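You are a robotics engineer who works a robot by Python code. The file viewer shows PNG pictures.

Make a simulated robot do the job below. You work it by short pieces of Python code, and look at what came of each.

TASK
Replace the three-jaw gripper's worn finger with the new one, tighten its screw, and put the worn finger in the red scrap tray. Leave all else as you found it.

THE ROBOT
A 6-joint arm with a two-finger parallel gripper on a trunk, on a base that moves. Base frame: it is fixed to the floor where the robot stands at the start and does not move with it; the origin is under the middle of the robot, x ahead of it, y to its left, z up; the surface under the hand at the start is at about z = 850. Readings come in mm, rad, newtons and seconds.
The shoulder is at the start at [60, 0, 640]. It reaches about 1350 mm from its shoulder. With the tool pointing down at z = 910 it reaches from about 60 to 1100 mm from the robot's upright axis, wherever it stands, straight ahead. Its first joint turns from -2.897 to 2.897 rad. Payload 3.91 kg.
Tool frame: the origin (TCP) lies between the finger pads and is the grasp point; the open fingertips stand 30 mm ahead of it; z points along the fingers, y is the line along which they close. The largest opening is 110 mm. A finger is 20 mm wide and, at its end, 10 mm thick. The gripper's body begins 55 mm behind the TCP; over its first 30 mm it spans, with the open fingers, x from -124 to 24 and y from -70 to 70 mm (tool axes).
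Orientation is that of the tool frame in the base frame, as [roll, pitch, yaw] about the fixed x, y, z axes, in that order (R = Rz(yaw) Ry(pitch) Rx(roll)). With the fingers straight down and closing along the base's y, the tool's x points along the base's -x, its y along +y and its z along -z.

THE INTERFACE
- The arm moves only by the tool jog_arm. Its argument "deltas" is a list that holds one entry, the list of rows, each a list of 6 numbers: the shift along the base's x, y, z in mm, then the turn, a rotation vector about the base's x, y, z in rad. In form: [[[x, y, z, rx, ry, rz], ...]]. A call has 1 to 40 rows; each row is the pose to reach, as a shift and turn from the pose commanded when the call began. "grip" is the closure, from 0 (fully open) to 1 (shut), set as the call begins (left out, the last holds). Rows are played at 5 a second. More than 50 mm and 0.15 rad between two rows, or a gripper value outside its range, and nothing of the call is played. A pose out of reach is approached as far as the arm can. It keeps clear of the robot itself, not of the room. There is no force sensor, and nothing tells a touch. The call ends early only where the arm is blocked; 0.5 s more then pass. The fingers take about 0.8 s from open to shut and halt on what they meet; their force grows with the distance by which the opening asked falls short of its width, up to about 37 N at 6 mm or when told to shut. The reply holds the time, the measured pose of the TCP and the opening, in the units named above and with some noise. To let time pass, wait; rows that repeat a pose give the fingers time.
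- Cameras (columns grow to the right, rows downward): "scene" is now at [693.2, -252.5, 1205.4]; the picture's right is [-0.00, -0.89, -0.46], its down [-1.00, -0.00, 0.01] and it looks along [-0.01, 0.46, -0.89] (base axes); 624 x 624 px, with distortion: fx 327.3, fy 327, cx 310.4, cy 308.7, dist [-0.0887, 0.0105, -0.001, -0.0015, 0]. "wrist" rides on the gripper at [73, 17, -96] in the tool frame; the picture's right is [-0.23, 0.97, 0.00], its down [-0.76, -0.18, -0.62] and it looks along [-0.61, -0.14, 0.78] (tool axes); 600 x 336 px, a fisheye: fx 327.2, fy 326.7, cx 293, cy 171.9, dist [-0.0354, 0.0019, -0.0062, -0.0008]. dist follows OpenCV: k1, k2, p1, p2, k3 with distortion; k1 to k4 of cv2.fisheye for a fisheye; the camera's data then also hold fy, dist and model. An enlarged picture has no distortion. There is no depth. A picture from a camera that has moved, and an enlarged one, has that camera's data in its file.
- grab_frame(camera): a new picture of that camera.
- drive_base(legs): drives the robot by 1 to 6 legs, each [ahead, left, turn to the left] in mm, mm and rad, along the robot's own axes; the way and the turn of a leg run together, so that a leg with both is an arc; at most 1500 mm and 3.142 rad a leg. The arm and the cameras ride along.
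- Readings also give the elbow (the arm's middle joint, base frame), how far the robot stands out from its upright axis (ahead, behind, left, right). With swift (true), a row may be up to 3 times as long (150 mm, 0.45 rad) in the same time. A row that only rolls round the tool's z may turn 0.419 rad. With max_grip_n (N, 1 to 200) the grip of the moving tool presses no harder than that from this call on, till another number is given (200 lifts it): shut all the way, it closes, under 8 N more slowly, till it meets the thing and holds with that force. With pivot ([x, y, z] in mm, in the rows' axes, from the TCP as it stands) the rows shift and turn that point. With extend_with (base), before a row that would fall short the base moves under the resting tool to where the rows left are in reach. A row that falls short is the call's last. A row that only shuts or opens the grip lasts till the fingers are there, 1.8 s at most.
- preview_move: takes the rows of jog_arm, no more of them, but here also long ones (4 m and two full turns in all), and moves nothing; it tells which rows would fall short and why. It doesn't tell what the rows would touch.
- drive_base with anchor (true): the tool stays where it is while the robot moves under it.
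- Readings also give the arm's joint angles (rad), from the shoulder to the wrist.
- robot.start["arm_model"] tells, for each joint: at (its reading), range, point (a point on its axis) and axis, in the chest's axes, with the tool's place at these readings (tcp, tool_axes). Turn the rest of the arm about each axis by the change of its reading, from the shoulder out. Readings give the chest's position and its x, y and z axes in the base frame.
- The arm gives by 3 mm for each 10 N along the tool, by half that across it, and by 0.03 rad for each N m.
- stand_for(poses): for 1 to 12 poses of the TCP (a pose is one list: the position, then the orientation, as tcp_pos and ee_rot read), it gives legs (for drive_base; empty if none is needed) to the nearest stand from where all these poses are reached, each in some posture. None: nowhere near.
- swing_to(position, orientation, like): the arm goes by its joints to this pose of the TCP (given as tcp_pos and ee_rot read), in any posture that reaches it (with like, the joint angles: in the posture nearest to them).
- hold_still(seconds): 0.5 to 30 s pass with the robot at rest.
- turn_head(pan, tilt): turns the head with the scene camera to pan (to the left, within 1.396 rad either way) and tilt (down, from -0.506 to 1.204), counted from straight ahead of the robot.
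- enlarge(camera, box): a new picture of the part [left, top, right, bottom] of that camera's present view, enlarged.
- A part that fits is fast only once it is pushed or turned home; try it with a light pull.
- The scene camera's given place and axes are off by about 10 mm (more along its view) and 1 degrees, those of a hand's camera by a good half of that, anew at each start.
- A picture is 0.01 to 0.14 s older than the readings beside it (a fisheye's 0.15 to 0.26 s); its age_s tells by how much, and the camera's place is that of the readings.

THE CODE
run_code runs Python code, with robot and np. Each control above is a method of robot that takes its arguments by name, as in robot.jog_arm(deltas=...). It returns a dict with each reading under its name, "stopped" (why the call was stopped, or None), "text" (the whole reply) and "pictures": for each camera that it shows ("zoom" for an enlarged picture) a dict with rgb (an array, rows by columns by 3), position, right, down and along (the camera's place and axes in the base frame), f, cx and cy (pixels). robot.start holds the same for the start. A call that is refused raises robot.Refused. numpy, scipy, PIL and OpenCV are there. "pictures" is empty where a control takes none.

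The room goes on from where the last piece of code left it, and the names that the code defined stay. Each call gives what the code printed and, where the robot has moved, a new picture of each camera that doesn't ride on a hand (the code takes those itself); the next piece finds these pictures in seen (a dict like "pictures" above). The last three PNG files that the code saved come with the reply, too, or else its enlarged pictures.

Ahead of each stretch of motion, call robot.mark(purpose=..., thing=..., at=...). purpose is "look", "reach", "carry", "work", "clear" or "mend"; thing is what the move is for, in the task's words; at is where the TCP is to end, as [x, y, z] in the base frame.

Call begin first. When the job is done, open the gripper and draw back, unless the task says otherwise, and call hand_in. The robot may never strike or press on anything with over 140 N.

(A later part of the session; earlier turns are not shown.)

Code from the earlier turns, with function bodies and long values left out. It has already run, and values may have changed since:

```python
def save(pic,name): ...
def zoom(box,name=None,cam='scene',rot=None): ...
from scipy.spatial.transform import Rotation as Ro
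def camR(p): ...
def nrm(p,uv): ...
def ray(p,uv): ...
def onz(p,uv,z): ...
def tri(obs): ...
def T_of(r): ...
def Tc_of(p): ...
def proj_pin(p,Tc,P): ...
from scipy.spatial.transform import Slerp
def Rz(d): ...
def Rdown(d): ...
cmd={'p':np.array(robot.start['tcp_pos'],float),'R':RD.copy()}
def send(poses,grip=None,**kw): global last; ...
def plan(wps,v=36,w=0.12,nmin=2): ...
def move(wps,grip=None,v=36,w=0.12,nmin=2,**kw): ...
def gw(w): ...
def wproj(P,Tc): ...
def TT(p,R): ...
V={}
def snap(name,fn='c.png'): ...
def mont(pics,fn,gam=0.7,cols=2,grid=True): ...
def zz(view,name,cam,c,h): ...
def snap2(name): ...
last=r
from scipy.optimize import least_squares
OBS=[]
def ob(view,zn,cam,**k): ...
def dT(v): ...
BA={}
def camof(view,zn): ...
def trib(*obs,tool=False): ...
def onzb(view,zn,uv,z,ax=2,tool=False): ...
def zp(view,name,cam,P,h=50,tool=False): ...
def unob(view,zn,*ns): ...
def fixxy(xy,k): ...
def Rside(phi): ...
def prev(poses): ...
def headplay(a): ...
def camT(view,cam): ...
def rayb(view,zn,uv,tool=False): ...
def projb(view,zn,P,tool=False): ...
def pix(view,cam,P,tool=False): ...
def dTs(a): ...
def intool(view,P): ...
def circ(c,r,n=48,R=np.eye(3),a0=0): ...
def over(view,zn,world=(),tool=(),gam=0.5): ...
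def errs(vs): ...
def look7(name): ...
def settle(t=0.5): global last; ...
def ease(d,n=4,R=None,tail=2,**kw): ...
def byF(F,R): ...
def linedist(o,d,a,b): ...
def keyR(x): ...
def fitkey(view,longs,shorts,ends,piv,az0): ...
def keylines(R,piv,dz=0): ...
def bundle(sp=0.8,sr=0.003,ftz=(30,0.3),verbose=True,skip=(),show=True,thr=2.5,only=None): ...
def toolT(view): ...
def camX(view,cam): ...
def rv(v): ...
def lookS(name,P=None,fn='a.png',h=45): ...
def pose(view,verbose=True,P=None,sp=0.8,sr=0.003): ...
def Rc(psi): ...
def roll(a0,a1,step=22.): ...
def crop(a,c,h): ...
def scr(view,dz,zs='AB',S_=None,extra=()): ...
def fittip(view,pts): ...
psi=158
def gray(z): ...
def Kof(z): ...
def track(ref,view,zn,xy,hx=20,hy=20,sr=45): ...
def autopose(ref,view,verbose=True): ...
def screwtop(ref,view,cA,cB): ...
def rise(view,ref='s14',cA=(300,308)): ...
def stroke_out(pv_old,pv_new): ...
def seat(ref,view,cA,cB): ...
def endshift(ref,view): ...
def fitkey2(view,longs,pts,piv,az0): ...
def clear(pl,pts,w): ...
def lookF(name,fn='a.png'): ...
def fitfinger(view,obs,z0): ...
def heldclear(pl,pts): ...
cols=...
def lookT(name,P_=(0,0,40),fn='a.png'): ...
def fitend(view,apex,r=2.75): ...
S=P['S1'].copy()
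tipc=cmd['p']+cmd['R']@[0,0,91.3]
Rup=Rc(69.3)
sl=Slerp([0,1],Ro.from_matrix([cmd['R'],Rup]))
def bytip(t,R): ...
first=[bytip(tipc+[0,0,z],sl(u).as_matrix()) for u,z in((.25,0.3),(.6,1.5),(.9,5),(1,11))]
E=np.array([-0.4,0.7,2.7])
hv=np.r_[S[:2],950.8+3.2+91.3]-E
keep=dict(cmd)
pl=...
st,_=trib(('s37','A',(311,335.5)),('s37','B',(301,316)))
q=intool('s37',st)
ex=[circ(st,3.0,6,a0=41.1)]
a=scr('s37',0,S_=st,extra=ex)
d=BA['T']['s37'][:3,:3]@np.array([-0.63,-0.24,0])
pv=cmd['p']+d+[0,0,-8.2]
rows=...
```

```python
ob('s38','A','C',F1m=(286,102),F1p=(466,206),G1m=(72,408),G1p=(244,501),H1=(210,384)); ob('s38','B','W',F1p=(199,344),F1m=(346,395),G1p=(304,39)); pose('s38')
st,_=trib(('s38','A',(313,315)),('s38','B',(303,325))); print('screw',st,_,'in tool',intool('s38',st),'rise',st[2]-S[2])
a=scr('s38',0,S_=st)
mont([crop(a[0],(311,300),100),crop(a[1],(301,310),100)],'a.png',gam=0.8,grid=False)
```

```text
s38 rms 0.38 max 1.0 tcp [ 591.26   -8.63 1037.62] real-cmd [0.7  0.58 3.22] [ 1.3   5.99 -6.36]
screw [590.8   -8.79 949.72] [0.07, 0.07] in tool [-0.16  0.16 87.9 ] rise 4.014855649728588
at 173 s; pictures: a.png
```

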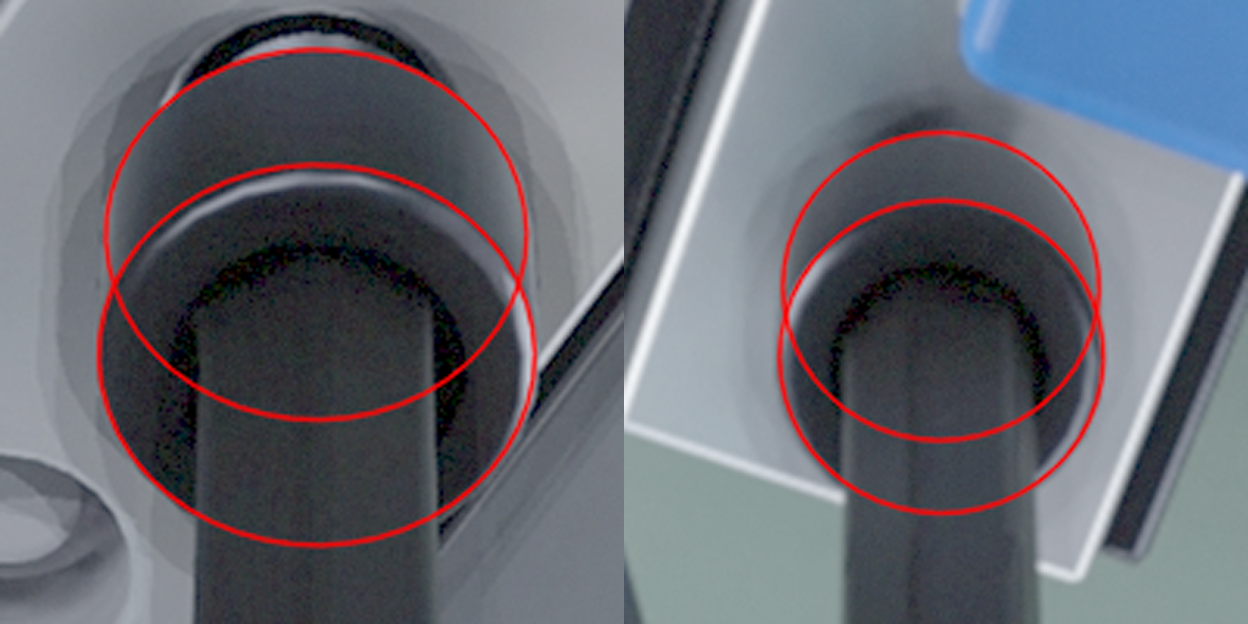

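```python
def rise2(view,ref='s38',cA=(313,315),new=True):
    if new: snap2(view); zp(view,'A','C',S+[0,0,2],50)
    saved=[o for o in OBS if o[0]==view]; Ts=BA['T'].get(view); OBS[:]=[o for o in OBS if o[0]!=view]
    for o in [o for o in (saved if view==ref else OBS) if o[0]==ref and o[5]=='A' and o[2][0] in 'FGH']:
        d,u,c=track(ref,view,'A',o[3],sr=60); ob(view,'A','C',**{o[2]:tuple(u+d)})
    pose(view,False)
    xy=nrm(V[ref]['z']['A'],cA)[0][:2]; xt=nrm(V[ref]['z']['A'],(cA[0],cA[1]-44))[0][:2]
    d,u,q=track(ref,view,'A',xt,hx=68,hy=18,sr=60); o,dd=rayb(view,'A',(Kof(V[view]['z']['A'])@np.r_[xy,1])[:2]+d)
    t=np.dot(S[:2]-o[:2],dd[:2])/np.dot(dd[:2],dd[:2]); Pp=o+t*dd; it=intool(view,Pp)
    OBS[:]=[o for o in OBS if o[0]!=view]+saved
    if Ts is not None: BA['T'][view]=Ts
    return Pp[2],q,it
z15=rise2('s15',new=False); z38=rise2('s38',new=False); print(z15,z38); Z0=z15[0]-0.74; print('rise now',z38[0]-Z0)
def stroke_in(pv_old,pv_new,end=-143):
    up=pv_new+[0,0,8.3]
    rows=[(pv_old+[0,0,2.5],Rc(-140)),(pv_old+[0,0,6.5],Rc(-139))]+[(up,Rc(-136))]+[(up,Rc(a)) for a in roll(-136,161)]
    rows+=[(pv_new+[0,0,5.2],Rc(161)),(pv_new+[0,0,2.2],Rc(161)),(pv_new,Rc(161)),(pv_new,Rc(157))]+[(pv_new,Rc(a)) for a in roll(157,end)]
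    return send(rows)
hist2=[z38[0]-Z0]
pv=pv+[-0.3,-0.1,0]
while hist2[-1]>1.25 and len(hist2)<5:
    pn=pv+[0,0,-0.83]; r=stroke_in(pv,pn); pv=pn
    x=rise2('w%d'%len(hist2)); hist2.append(x[0]-Z0); print('rise',hist2[-1],x[1:])
    if r['stopped'] or not 0.5<hist2[-2]-hist2[-1]<1.2 or abs(r['grip_width']-4.1)>0.5 or x[1]<0.8: break
mont([V['w%d'%(len(hist2)-1)]['z']['A']],'a.png',gam=0.55)
```

```text
(np.float64(946.4178080377915), np.float32(0.95773315), array([-0.41,  0.57, 93.87])) (np.float64(950.0681391440992), np.float32(0.99999976), array([-0.34,  0.08, 87.58]))
rise now 4.390331106307713
t 180.6 rows 37 tcp [ 589.5   -8.5 1035.9] err [-0.75  0.81  2.33] rot mrad [-0.12  3.15 -3.77] w 4.2  
rise 3.600276531931854 (np.float32(0.9967636), array([ 0.35,  0.36, 87.42]))
t 188.6 rows 37 tcp [ 590.5   -9.2 1036.8] err [0.25 0.11 4.06] rot mrad [-2.87 -0.15 -7.77] w 4.2  
rise 2.7740030305571963 (np.float32(0.9891522), array([ 0.34,  0.35, 87.88]))
t 196.4 rows 37 tcp [ 589.6   -9.6 1035.4] err [-0.65 -0.29  3.49] rot mrad [ 3.54 -5.35 -0.77] w 4.2  
rise 1.9264963026934083 (np.float32(0.98875684), array([-0.06,  0.34, 87.59]))
t 204.2 rows 37 tcp [ 590.4   -8.6 1034.3] err [0.15 0.71 3.22] rot mrad [2.26 4.96 3.22] w 4.2  
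rise 1.0884542595647417 (np.float32(0.98634225), array([ 0.15,  0.21, 87.58]))
at 204 s; pictures: scene, a.png
```

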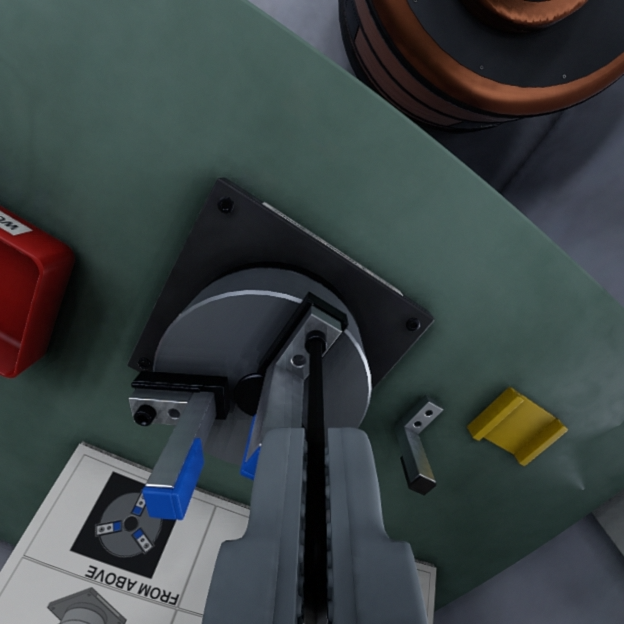

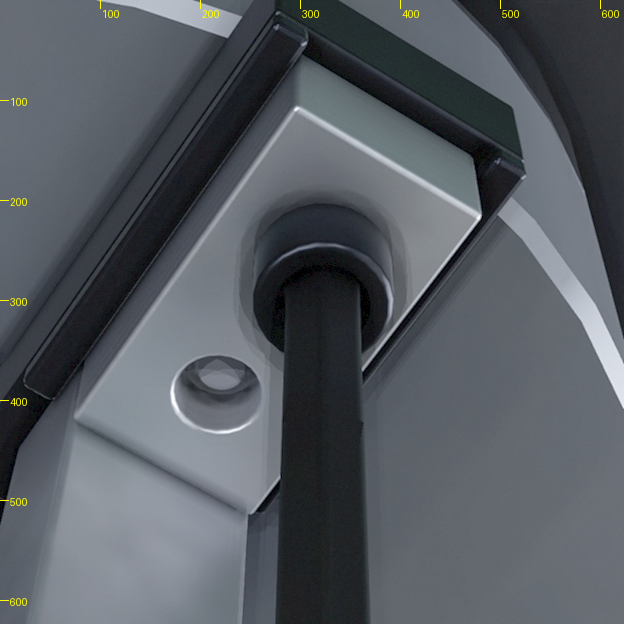

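```python
pn=pv+[0,0,-0.83]; r=stroke_in(pv,pn); pv=pn
x=rise2('w%d'%len(hist2)); hist2.append(x[0]-Z0); print('rise',hist2[-1],x[1:])
settle(); lookS('s39',P=S)
```

```text
t 212.0 rows 37 tcp [ 589.5   -9.4 1036.7] err [-0.75 -0.09  6.45] rot mrad [ 2.88 -0.83  3.23] w 4.2  
rise 0.5480777180042651 (np.float32(0.97566414), array([ 0.49, -0.01, 90.29]))
t 212.5 err [-0.75 -0.09  6.45] [ 2.88 -0.84  1.23] w 4.2
at 212 s; pictures: scene, a.png
```

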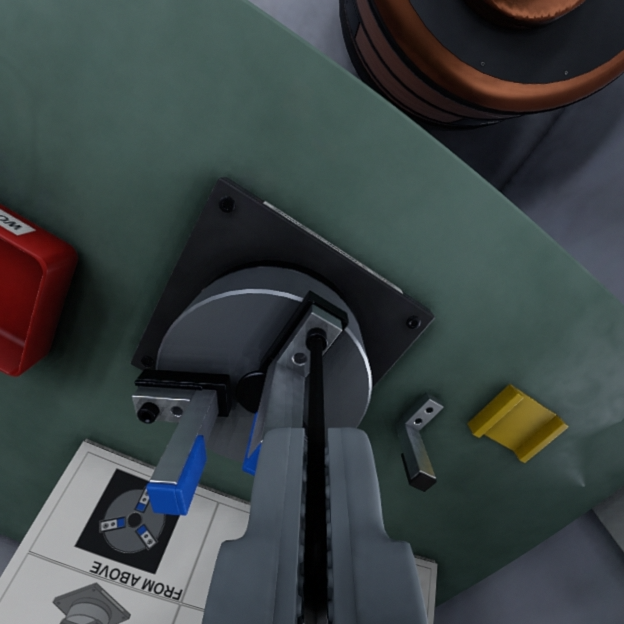

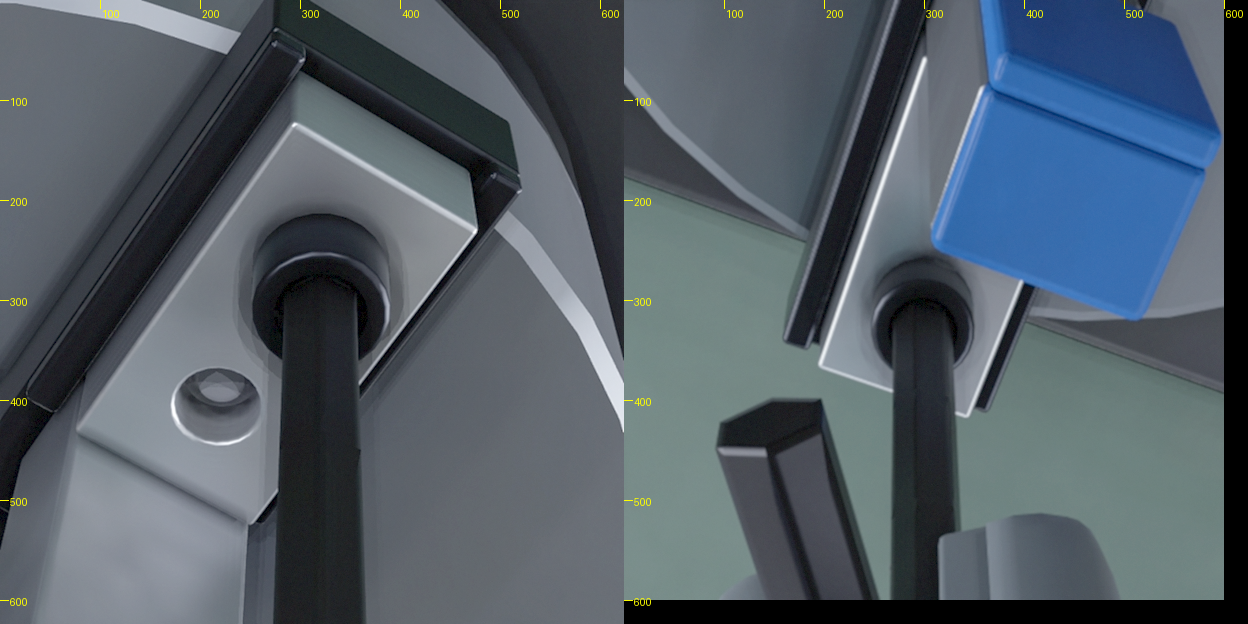

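```python
autopose('s38','s39'); st=screwtop('s38','s39',(313,315),(303,325)); print('drop since s38',949.72-st[2])
mont([crop(V['s39']['z']['A']['rgb'],(321,300),80),crop(V['s39']['z']['B']['rgb'],(298,315),70),crop(V['w4']['z']['A']['rgb'],(323,290),80),crop(V['s12']['z']['A']['rgb'],(307,303),80)],'a.png',gam=0.38,grid=False)
```

```text
s39 rms 0.47 max 1.1 tcp [ 590.23   -9.34 1036.11] real-cmd [-0.02 -0.03  5.86] [ 3.6  -1.16 -3.28]
screw top [590.85  -8.8  945.81] [0.09, 0.09] in tool [ 0.48  0.03 90.3 ]
drop since s38 3.9094893221682696
at 212 s; pictures: a.png
```

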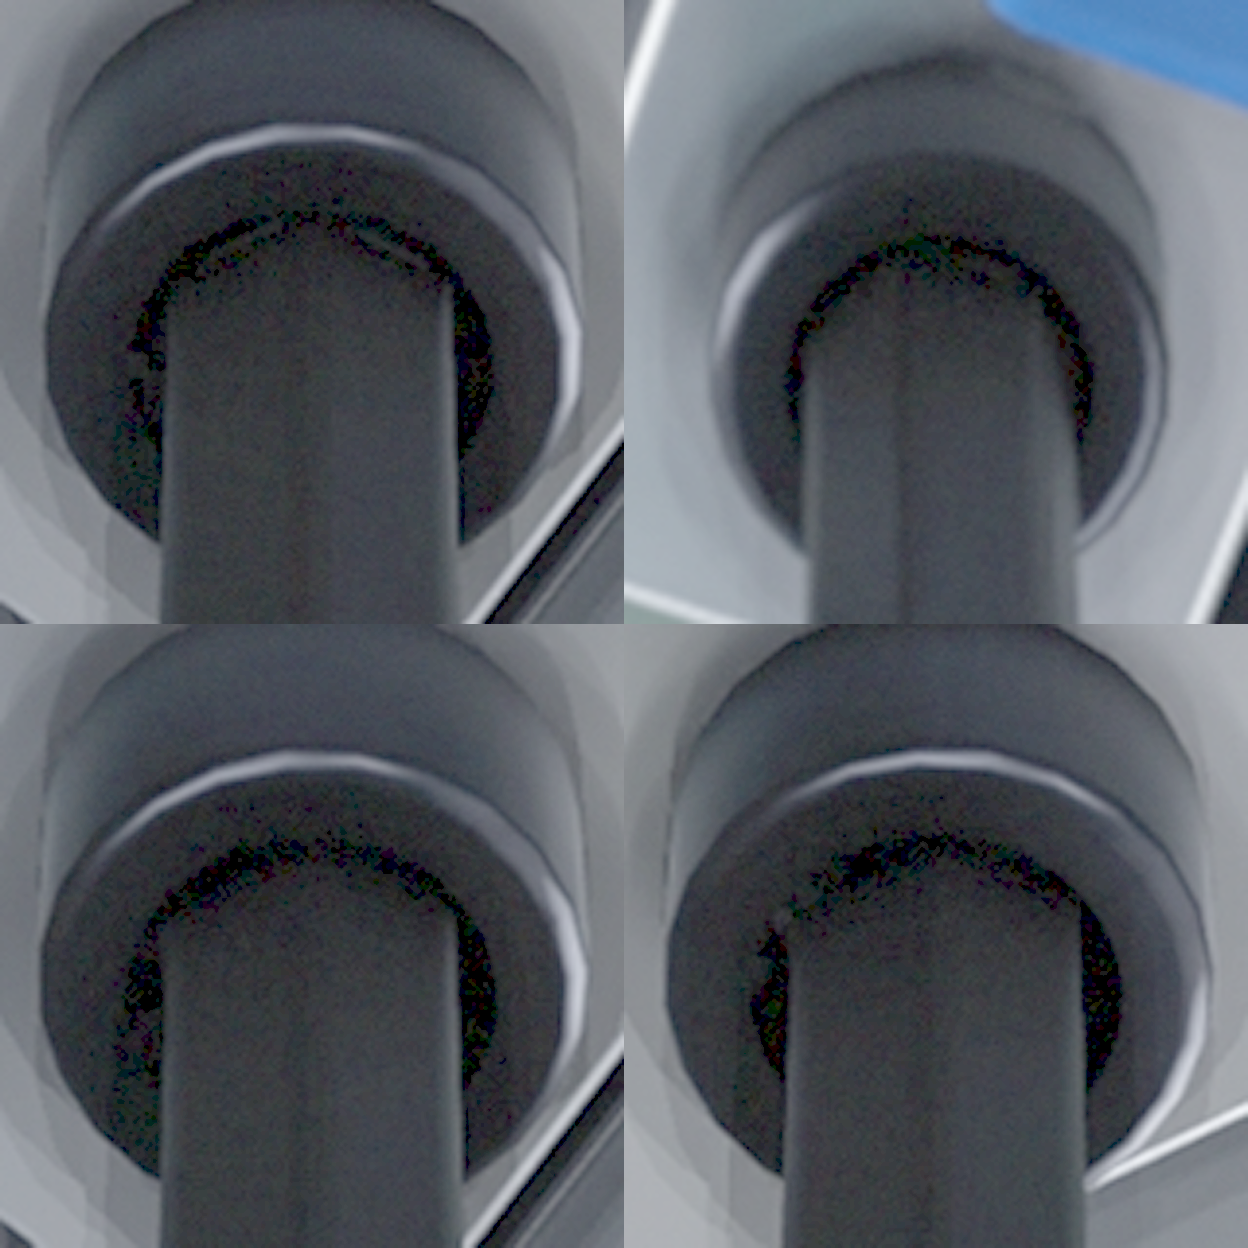

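```python
robot.mark(purpose='mend',thing='hex key, to seat it in the screw again',at=[590.7,-8.9,1040])
up=pv+[0,0,8.5]
rows=[(pv+[0,0,3],Rc(-142)),(pv+[0,0,7],Rc(-141)),(up,Rc(-137))]+[(up,Rc(a)) for a in roll(-137,60)]+[(pv+[0,0,7],Rc(60))]
r=send(rows); settle(); lookS('s40',P=S)
```

```text
t 215.5 rows 14 tcp [ 590.3   -8.9 1039.3] err [0.05 0.41 2.05] rot mrad [ 0.31  0.69 -8.6 ] w 4.2  
t 216.0 err [0.25 0.91 1.85] [0.9  1.71 0.4 ] w 4.2
at 216 s; pictures: scene, a.png
```

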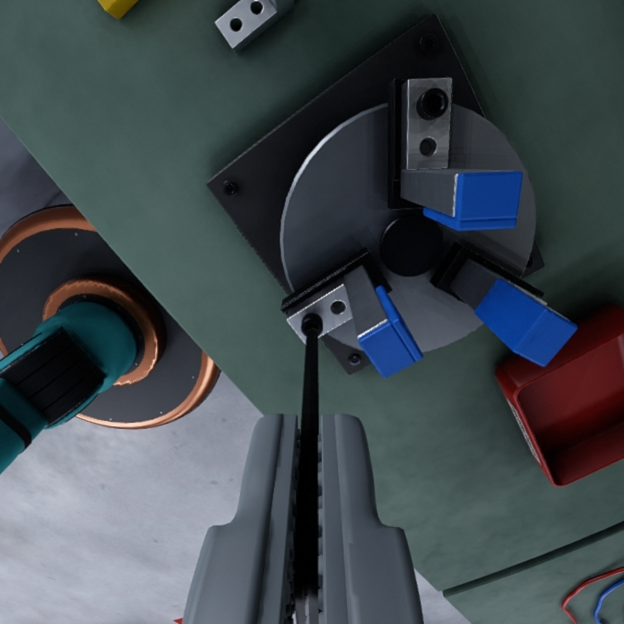

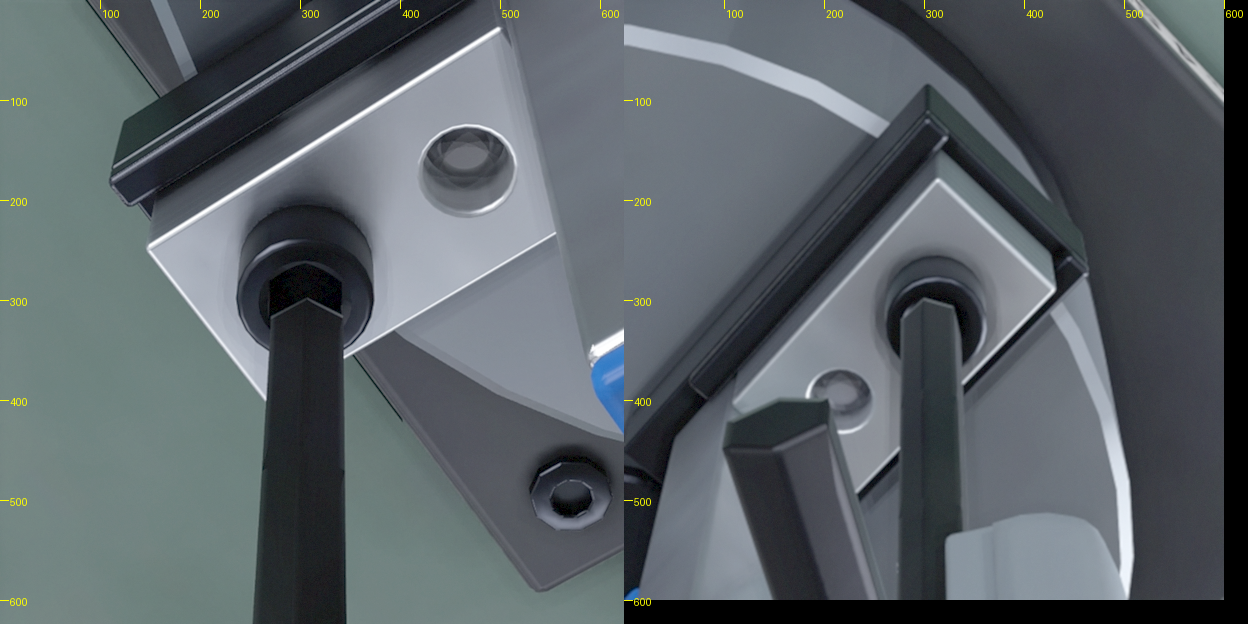

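```python
ob('s40','A','C',F1p=(148,248),G1p=(499,29),H1=(467,171)); ob('s40','B','W',F1m=(314,179),F1p=(430,290),G1m=(109,403)); pose('s40')
def edge_row(view,zn,x,y0,hw=10,rng=9,sign=-1):
    g=gray(V[view]['z'][zn])[y0-rng-1:y0+rng+2,x-hw:x+hw+1].mean(1); d=sign*(g[2:]-g[:-2]); i=np.clip(d.argmax(),1,len(d)-2)
    return y0-rng+i+.5*(d[i-1]-d[i+1])/(d[i-1]-2*d[i]+d[i+1])
def basez(view,a,b,r=4.8):
    ya,yb=edge_row(view,'A',*a),edge_row(view,'B',*b)
    def res(x):
        out=[]
        for zn,y,xm in(('A',ya,a[0]),('B',yb,b[0])):
            u=projb(view,zn,circ(x,r,360)); out+=[u[:,1].min()-y,(u[:,0].min()+u[:,0].max())/2-xm]
        return out
    so=least_squares(res,[590,-9,940.] if view not in('s23','s36') else [677,-52,940.]); print(view,round(ya,1),round(yb,1),so.x,so.fun.round(1))
for v in('s12','s13','s14','s15','s16'): pose(v,False)
basez('s12',(307,217),(305,246)); basez('s13',(303,222),(308,255)); basez('s14',(300,209),(310,254)); basez('s15',(307,216),(307,260)); basez('s39',(321,213),(298,256)); basez('s40',(305,205),(312,256)); basez('s36',(321,222),(303,253))
Hx=np.array([onzb('s40','A',u,945.5) for u in[(270,279),(305,261),(341,280)]]); print('hex az',np.degrees(np.arctan2(*(Hx[2]-Hx[0])[1::-1]))%60-30)
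tp=fittip('s40',[('A',180,(307,297)),('A',120,(271,317)),('A',240,(343,317)),('B',0,(299,298)),('B',-60,(278,314)),('B',60,(328,306))])
st,_=trib(('s40','A',(305.5,297.5)),('s40','B',(312.5,324))); q=intool('s40',st); print('screw',st,_,'in tool',q)
mont([crop(V['s40']['z']['A']['rgb'],(305,285),90),crop(V['s40']['z']['B']['rgb'],(312,310),70)],'a.png',gam=0.4,grid=False)
```

```text
s40 rms 0.76 max 1.8 tcp [ 590.76   -9.42 1039.56] real-cmd [ 0.51 -0.11  2.31] [ 0.02  1.56 -1.35]
s12 217.0 239.9 [590.78  -8.74 939.57] [-0.  -0.2  0.  -0.2]
s13 221.3 248.9 [590.74  -8.67 939.57] [ 0.   0.3 -0.   0.4]
s14 208.9 254.7 [590.56  -9.02 940.74] [-0.  -0.2  0.  -0.3]
s15 215.9 259.6 [590.71  -8.94 940.39] [ 0.   0.1 -0.   0.1]
s39 213.0 255.3 [590.88  -8.67 939.9 ] [-0.  -0.1  0.  -0.1]
s40 204.2 255.0 [590.76  -8.71 940.11] [-0.1 -0.6  0.1 -0.8]
s36 213.8 251.9 [677.24 -51.91 938.9 ] [-0.  -0.1  0.  -0.2]
hex az -1.2416234702853686
tip in tool [ 0.56  0.09 90.88  1.21] res [ 0.2  0.9 -0.3 -1.   0.4  0.1  0.6 -1.9 -1.2  2.5  1.  -0.6]
screw [590.78  -8.73 945.36] [0.12, 0.12] in tool [-0.67  0.33 94.2 ]
at 216 s; pictures: a.png
```

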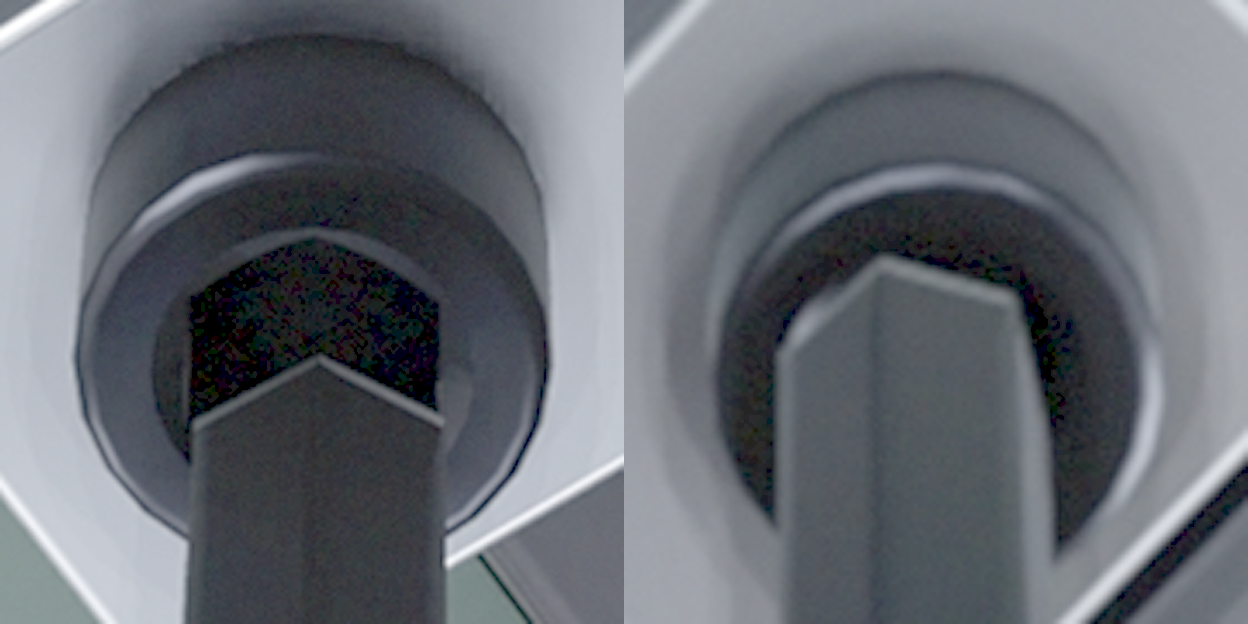

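```python
robot.mark(purpose='work',thing='tighten the new finger\'s screw',at=[590.7,-8.9,1033])
ph=cmd['p'].copy()
r=send([(ph,Rc(a)) for a in roll(60,-120)]); settle(); lookS('s41',P=S)
```

```text
t 218.5 rows 10 tcp [ 589.8   -9.7 1039.7] err [-0.45 -0.39  2.45] rot mrad [-1.93  0.82  4.8 ] w 4.2  
t 219.0 err [-0.45 -0.39  2.35] [-1.34  1.84  4.8 ] w 4.2
at 219 s; pictures: scene, a.png
```

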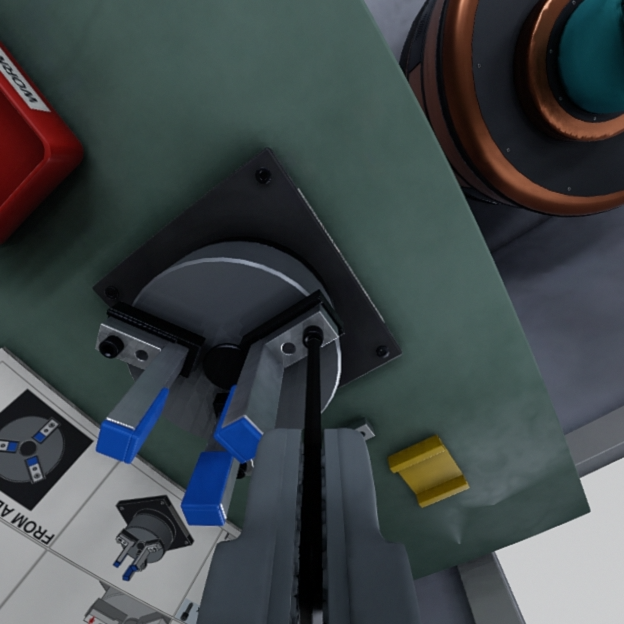

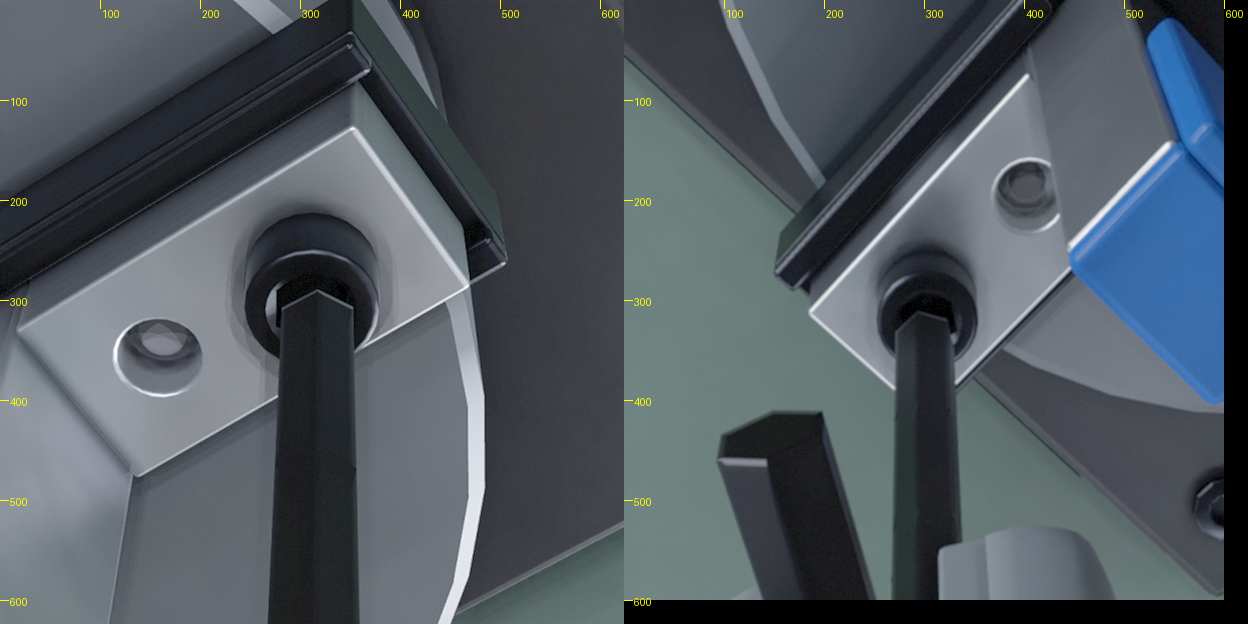

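```python
ob('s41','A','C',F1m=(353,128),F1p=(468,286),G1m=(19,329),G1p=(137,475),H1=(158,357)); ob('s41','B','W',F1p=(186,312),G1p=(404,75)); pose('s41')
tp=fittip('s41',[('A',180,(317,290)),('A',120,(282,310)),('A',240,(353,310)),('B',0,(294,311)),('B',-60,(273,327)),('B',60,(323,319))])
st,_=trib(('s41','A',(312,307)),('s41','B',(303.5,321))); q=intool('s41',st); print('screw',st,_,'in tool',q)
basez('s41',(312,212),(304,244)); basez('s12',(307,217),(305,240))
print('tracked from s12:'); screwtop('s12','s12',(307,316),(305,316)); screwtop('s12','s41',(307,316),(305,316))
d=BA['T']['s41'][:3,:3]@((q-tp[:3])*[1,1,0]); gap=q[2]-tp[2]; print(d,gap)
pv=cmd['p']+d+[0,0,-(gap+3.3+2.5)]; print(pv)
r=send([(cmd['p']+d*.8+[0,0,-1],Rc(-120)),(pv+[0,0,6],Rc(-120)),(pv+[0,0,3.5],Rc(-120)),(pv+[0,0,1.5],Rc(-120)),(pv,Rc(-120))]); settle(); lookS('s42',P=S)
autopose('s41','s42'); screwtop('s41','s42',(312,307),(303.5,321))
```

```text
s41 rms 0.48 max 0.9 tcp [ 589.77   -9.15 1040.09] real-cmd [-0.49  0.16  2.84] [-0.92  1.86  3.8 ]
tip in tool [ 0.61  0.22 90.77  1.37] res [ 0.5  1.2 -0.6 -1.3  0.   0.   0.5 -1.8 -1.3  2.4  0.8 -0.6]
screw [590.67  -8.79 945.85] [0.01, 0.01] in tool [ 0.92  0.58 94.24]
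s41 212.6 244.1 [590.95  -8.52 939.57] [-0.  -0.4  0.1 -0.6]
s12 217.0 239.9 [590.78  -8.74 939.57] [-0.  -0.2  0.  -0.2]
tracked from s12:
screw top [590.69  -8.83 945.47] [0.0, 0.0] in tool [-0.1  -0.18 88.51]
screw top [590.86  -8.49 945.74] [0.03, 0.03] in tool [ 1.27  0.6  94.35]
[ 0.47  0.09 -0.  ] 3.463323977452305
[ 590.72   -9.22 1027.99]
t 220.3 rows 5 tcp [ 590.7   -9.3 1033.1] err [-0.02 -0.08  5.11] rot mrad [ 1.53 -1.18 -4.2 ] w 4.2  
t 220.8 err [-0.12 -0.08  5.11] [ 1.53 -1.18 -4.2 ] w 4.2
s42 rms 0.47 max 1.0 tcp [ 590.16   -9.31 1033.59] real-cmd [-0.56 -0.09  5.6 ] [ 1.37 -0.53 -5.59]
screw top [590.74  -8.75 945.54] [0.03, 0.03] in tool [ 0.64  0.12 88.06]
at 221 s; pictures: scene, a.png
```

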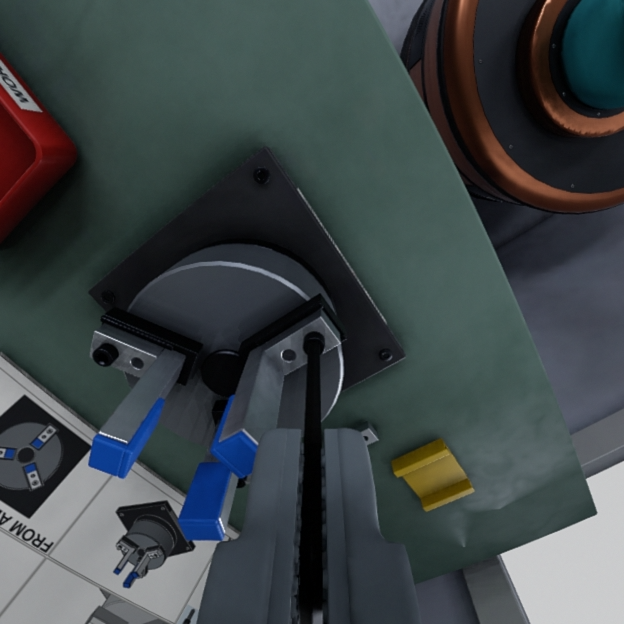

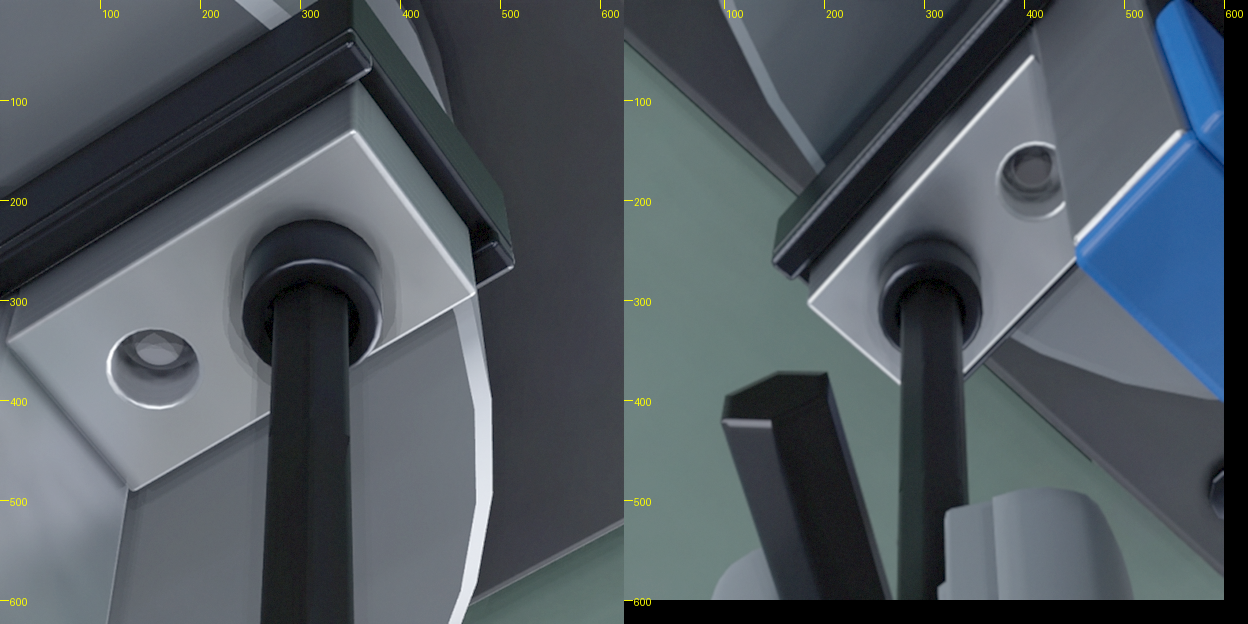

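```python
def twist(view,ref='s42'):
    d,u,c=track(ref,view,'B',nrm(V[ref]['z']['B'],(148,415))[0][:2],hx=60,hy=45,sr=110)
    uv=(Kof(V[view]['z']['B'])@np.r_[nrm(V[ref]['z']['B'],(147,421))[0][:2],1])[:2]+d
    e=onzb(view,'B',uv,-3.6,tool=True); w=(toolT(view)@np.r_[e,1])[:3]
    print('short arm end in tool',e,'q',round(float(c),2),'key az',np.degrees(np.arctan2(w[1]-S[1],w[0]-S[0])))
def turn_to(a,name,prevname,dz=0):
    global psi,pv
    pv=pv+[0,0,dz]; n=max(2,int(abs(a-psi)/3))
    send([(pv,Rc(psi+(a-psi)*k/n)) for k in range(1,n+1)]); psi=a; settle(); lookS(name,P=S)
    autopose(prevname,name); screwtop('s42',name,(312,319),(306,310)); twist(name)
psi=-120; twist('s42')
turn_to(-132,'s43','s42')
```

```text
short arm end in tool [32.41 -0.19 -3.6 ] q 1.0 key az 60.48502821152775
t 222.1 rows 4 tcp [ 590.8   -9.4 1033. ] err [ 0.08 -0.18  5.01] rot mrad [1.66 2.39 2.24] w 4.2  
t 222.6 err [ 0.18 -0.18  5.01] [1.67 2.38 0.24] w 4.2
lost A F1p 0.64806366
lost A G1m 0.5949294
lost A G1p 0.56377
s43 rms 1.71 max 3.7 tcp [ 590.28   -9.52 1033.98] real-cmd [-0.45 -0.3   5.99] [1.66 2.66 3.76]
screw top [590.55  -8.84 946.28] [0.02, 0.02] in tool [ 0.71 -0.09 87.7 ]
short arm end in tool [32.39 -0.21 -3.6 ] q 0.98 key az 48.412772549530395
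at 223 s; pictures: scene, a.png
```

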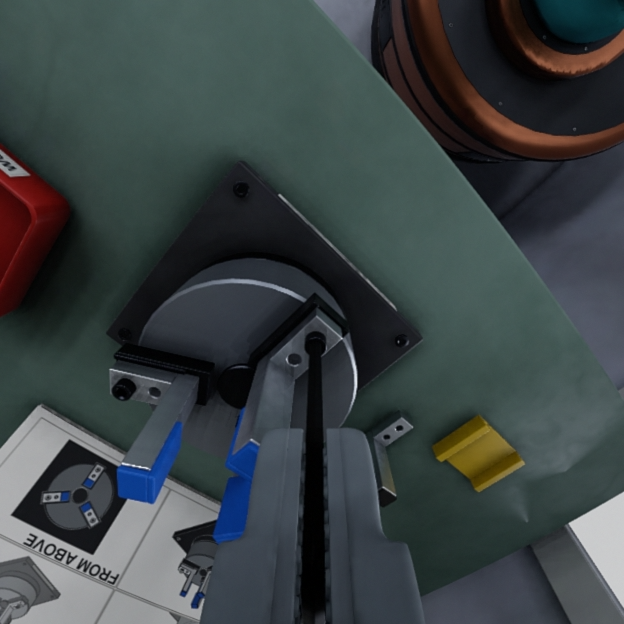

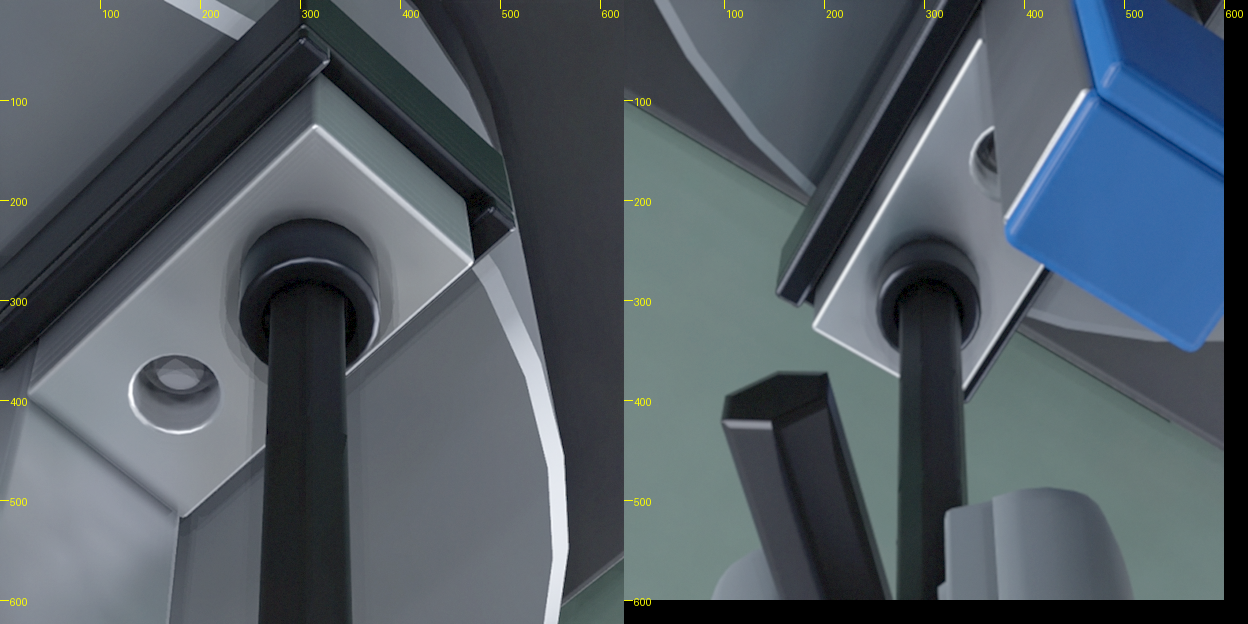

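```python
def twist(view,ref='s42'):
    d,u,c=track(ref,view,'B',nrm(V[ref]['z']['B'],(148,415))[0][:2],hx=60,hy=45,sr=110)
    uv=(Kof(V[view]['z']['B'])@np.r_[nrm(V[ref]['z']['B'],(147,421))[0][:2],1])[:2]+d
    e=onzb(view,'B',uv,-3.6,tool=True); print('short arm end in tool',e,'q',round(float(c),2),'twist deg',np.degrees((e[1]+0.19)/32).round(1)); return e[1]+0.19
def turn_to(a,name,dz=0):
    global psi,pv
    pv=pv+[0,0,dz]; n=max(2,int(abs(a-psi)/4))
    send([(pv,Rc(psi+(a-psi)*k/n)) for k in range(1,n+1)]); psi=a; settle(); lookS(name,P=S)
    seat('s42',name,(312,319),(306,310)); return twist(name)
for a in(-150,-168):
    t=turn_to(a,'t%d'%-a)
    if abs(t)>0.4 or last['grip_width']>4.6: break
```

```text
t 223.9 rows 4 tcp [ 591.    -8.8 1033. ] err [0.28 0.42 5.01] rot mrad [-1.42  3.5   2.4 ] w 4.2  
t 224.4 err [0.18 0.42 5.01] [-1.41  3.5   0.4 ] w 4.2
screw top in tool [ 0.14 -0.21 86.91] [0.32, 0.32]
short arm end in tool [32.36 -0.29 -3.6 ] q 0.83 twist deg -0.2
t 225.7 rows 4 tcp [ 590.6   -8.9 1033. ] err [-0.12  0.32  5.01] rot mrad [ 1.6  -0.63  4.56] w 4.2  
t 226.2 err [-0.02  0.22  5.01] [1.18 1.32 2.56] w 4.2
screw top in tool [-0.69 -0.05 85.64] [0.01, 0.01]
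short arm end in tool [32.31 -0.69 -3.6 ] q 0.69 twist deg -0.9
at 226 s; pictures: scene, a.png
```

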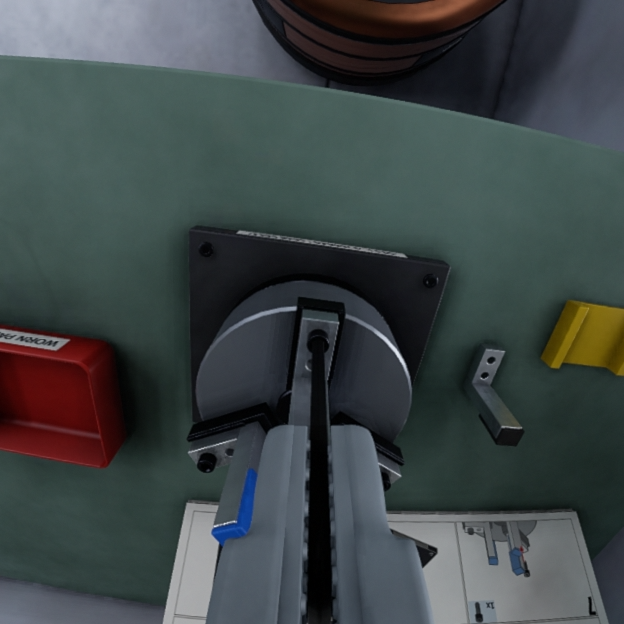

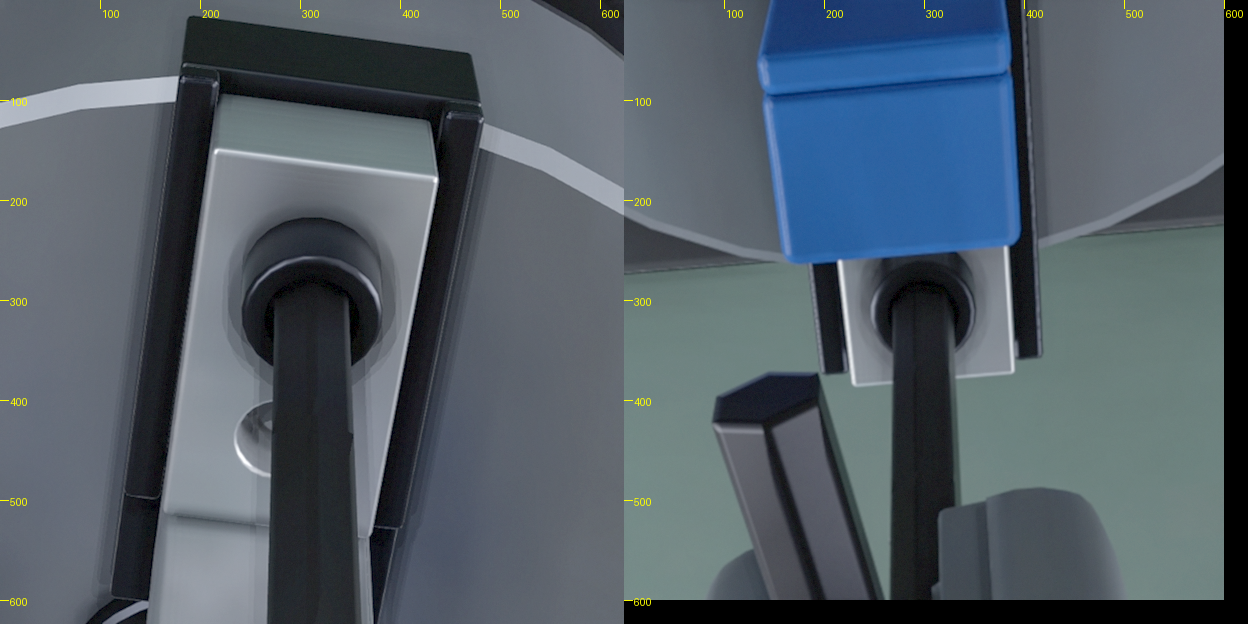

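```python
ecc=np.array([0.6,0.15,0]); C0=pv+Rdown(-120)@ecc; print(C0)
def pe(a,dz=0): return C0-Rdown(a)@ecc+[0,0,dz]
up=pe(16,10.5)
rows=[(pv+[0,0,4],Rc(-165)),(pv+[0,0,8.5],Rc(-164)),(up,Rc(-160))]+[(up,Rc(a)) for a in roll(-160,16)]+[(pe(16,8.8),Rc(16))]
r=send(rows); psi=16; settle(); lookS('s44',P=S)
```

```text
[ 591.15   -8.78 1027.99]
t 229.1 rows 13 tcp [ 591.9   -8.5 1037.5] err [0.13 0.26 0.71] rot mrad [ 3.92 -0.97 -0.65] w 4.2  
t 229.6 err [0.13 0.26 0.71] [ 3.92 -0.97 -2.65] w 4.2
at 230 s; pictures: scene, a.png
```

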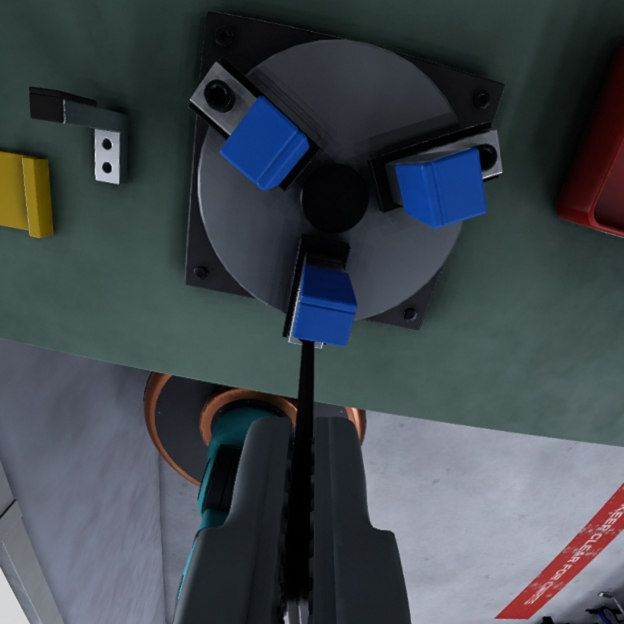

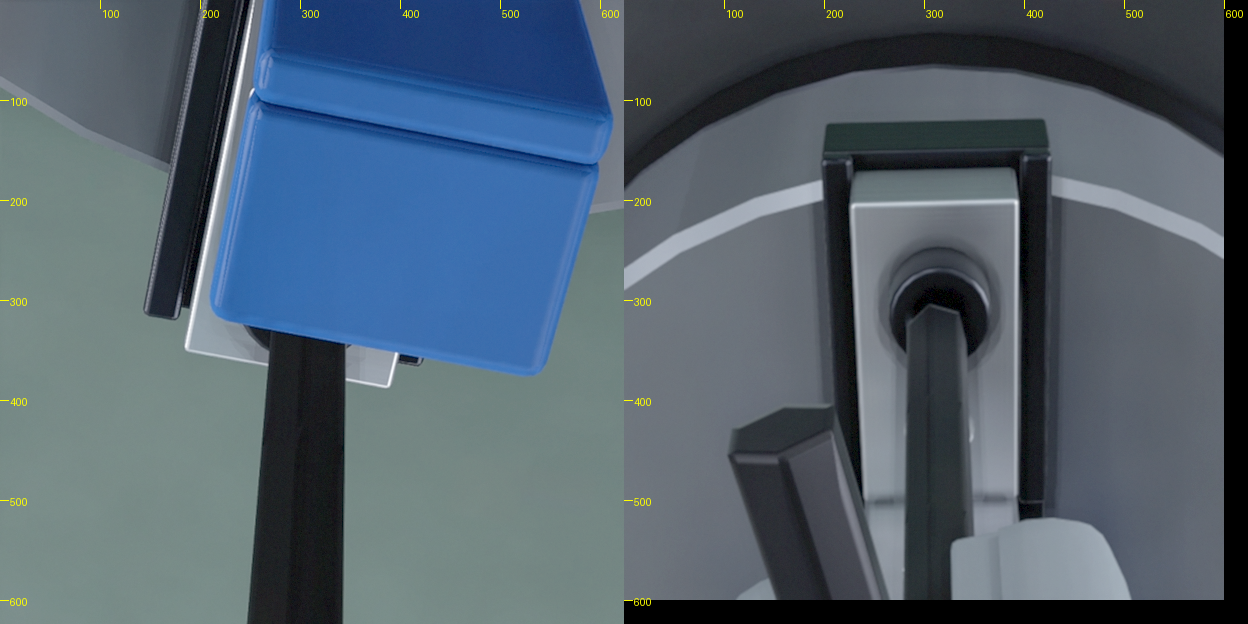

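```python
ob('s44','A','C',F1p=(186,349),F1m=(389,386)); ob('s44','B','W',F1m=(228,205),F1p=(393,201)); pose('s44')
Sn=np.array([590.75,-8.75,945.5]); q=intool('s44',Sn); print(q, onzb('s44','B',(315.5,317),q[2],tool=True))
tl=[circ([0.6,0.15,90.8],2.887,6,a0=1.3)]
a=over('s44','B',[circ(Sn,4.8),circ(Sn,3.0,6,a0=16-1.3)],tl)
mont([crop(a,(315,310),70),crop(V['s44']['z']['B']['rgb'],(315,310),70)],'a.png',gam=0.6,grid=False)
mont([crop(V['s44']['z']['B']['rgb'],(315,310),70)],'b.png',gam=0.3,grid=False)
```

```text
s44 rms 0.35 max 0.7 tcp [ 591.74   -9.06 1038.94] real-cmd [-0.03 -0.3   2.16] [ 3.05 -0.65 -3.09]
[ 1.09  0.4  93.44] [ 1.    0.5  93.44]
at 230 s; pictures: a.png, b.png
```

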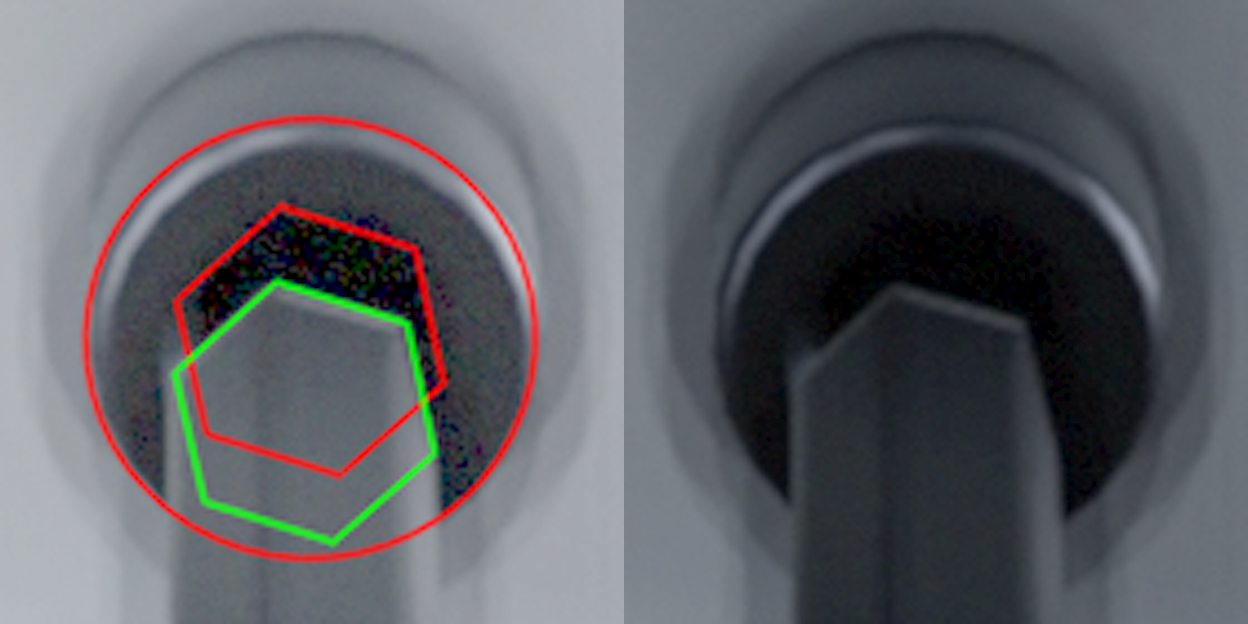

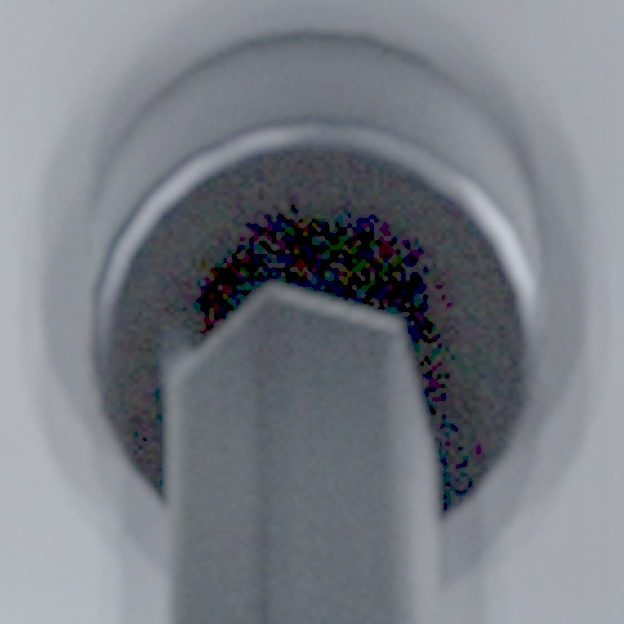

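```python
C0=C0+Rdown(16)@np.array([0.4,0.27,0])
rows=[(pe(16,z),Rc(16)) for z in(8,5.5,3,1,0)]+[(pe(a),Rc(a)) for a in(13,7,0,-8,-16,-24,-31,-36)]
r=send(rows); psi=-36; settle(); lookS('s45',P=S)
def twist(view,ref='s42'):
    z=V[view]['z']['B']; g=gray(z); u=(Kof(z)@np.r_[nrm(V[ref]['z']['B'],(160,560))[0][:2],1])[:2]
    out=[]
    for vv in(ref,view):
        zz_=V[vv]['z']['B']; u=(Kof(zz_)@np.r_[nrm(V[ref]['z']['B'],(222,500))[0][:2],1])[:2]
        gg=gray(zz_); row=gg[int(round(u[1]))-1:int(round(u[1]))+2].mean(0); lo=int(u[0])-130; seg=row[lo:int(u[0])-50]; i=np.abs(np.diff(seg)).argmax(); out.append(lo+i+.5-u[0])
    print('left edge of short arm, px shift',out[1]-out[0]); return out[1]-out[0]
twist('s45')
```

```text
t 232.6 rows 13 tcp [ 590.2   -8.3 1033.4] err [-0.89  0.8   5.41] rot mrad [-3.39 -7.02  3.73] w 4.2  
t 233.2 err [-0.89  0.8   5.41] [-6.78 -4.57  2.71] w 4.2
left edge of short arm, px shift 29.600000000000023
at 233 s; pictures: scene, a.png
```

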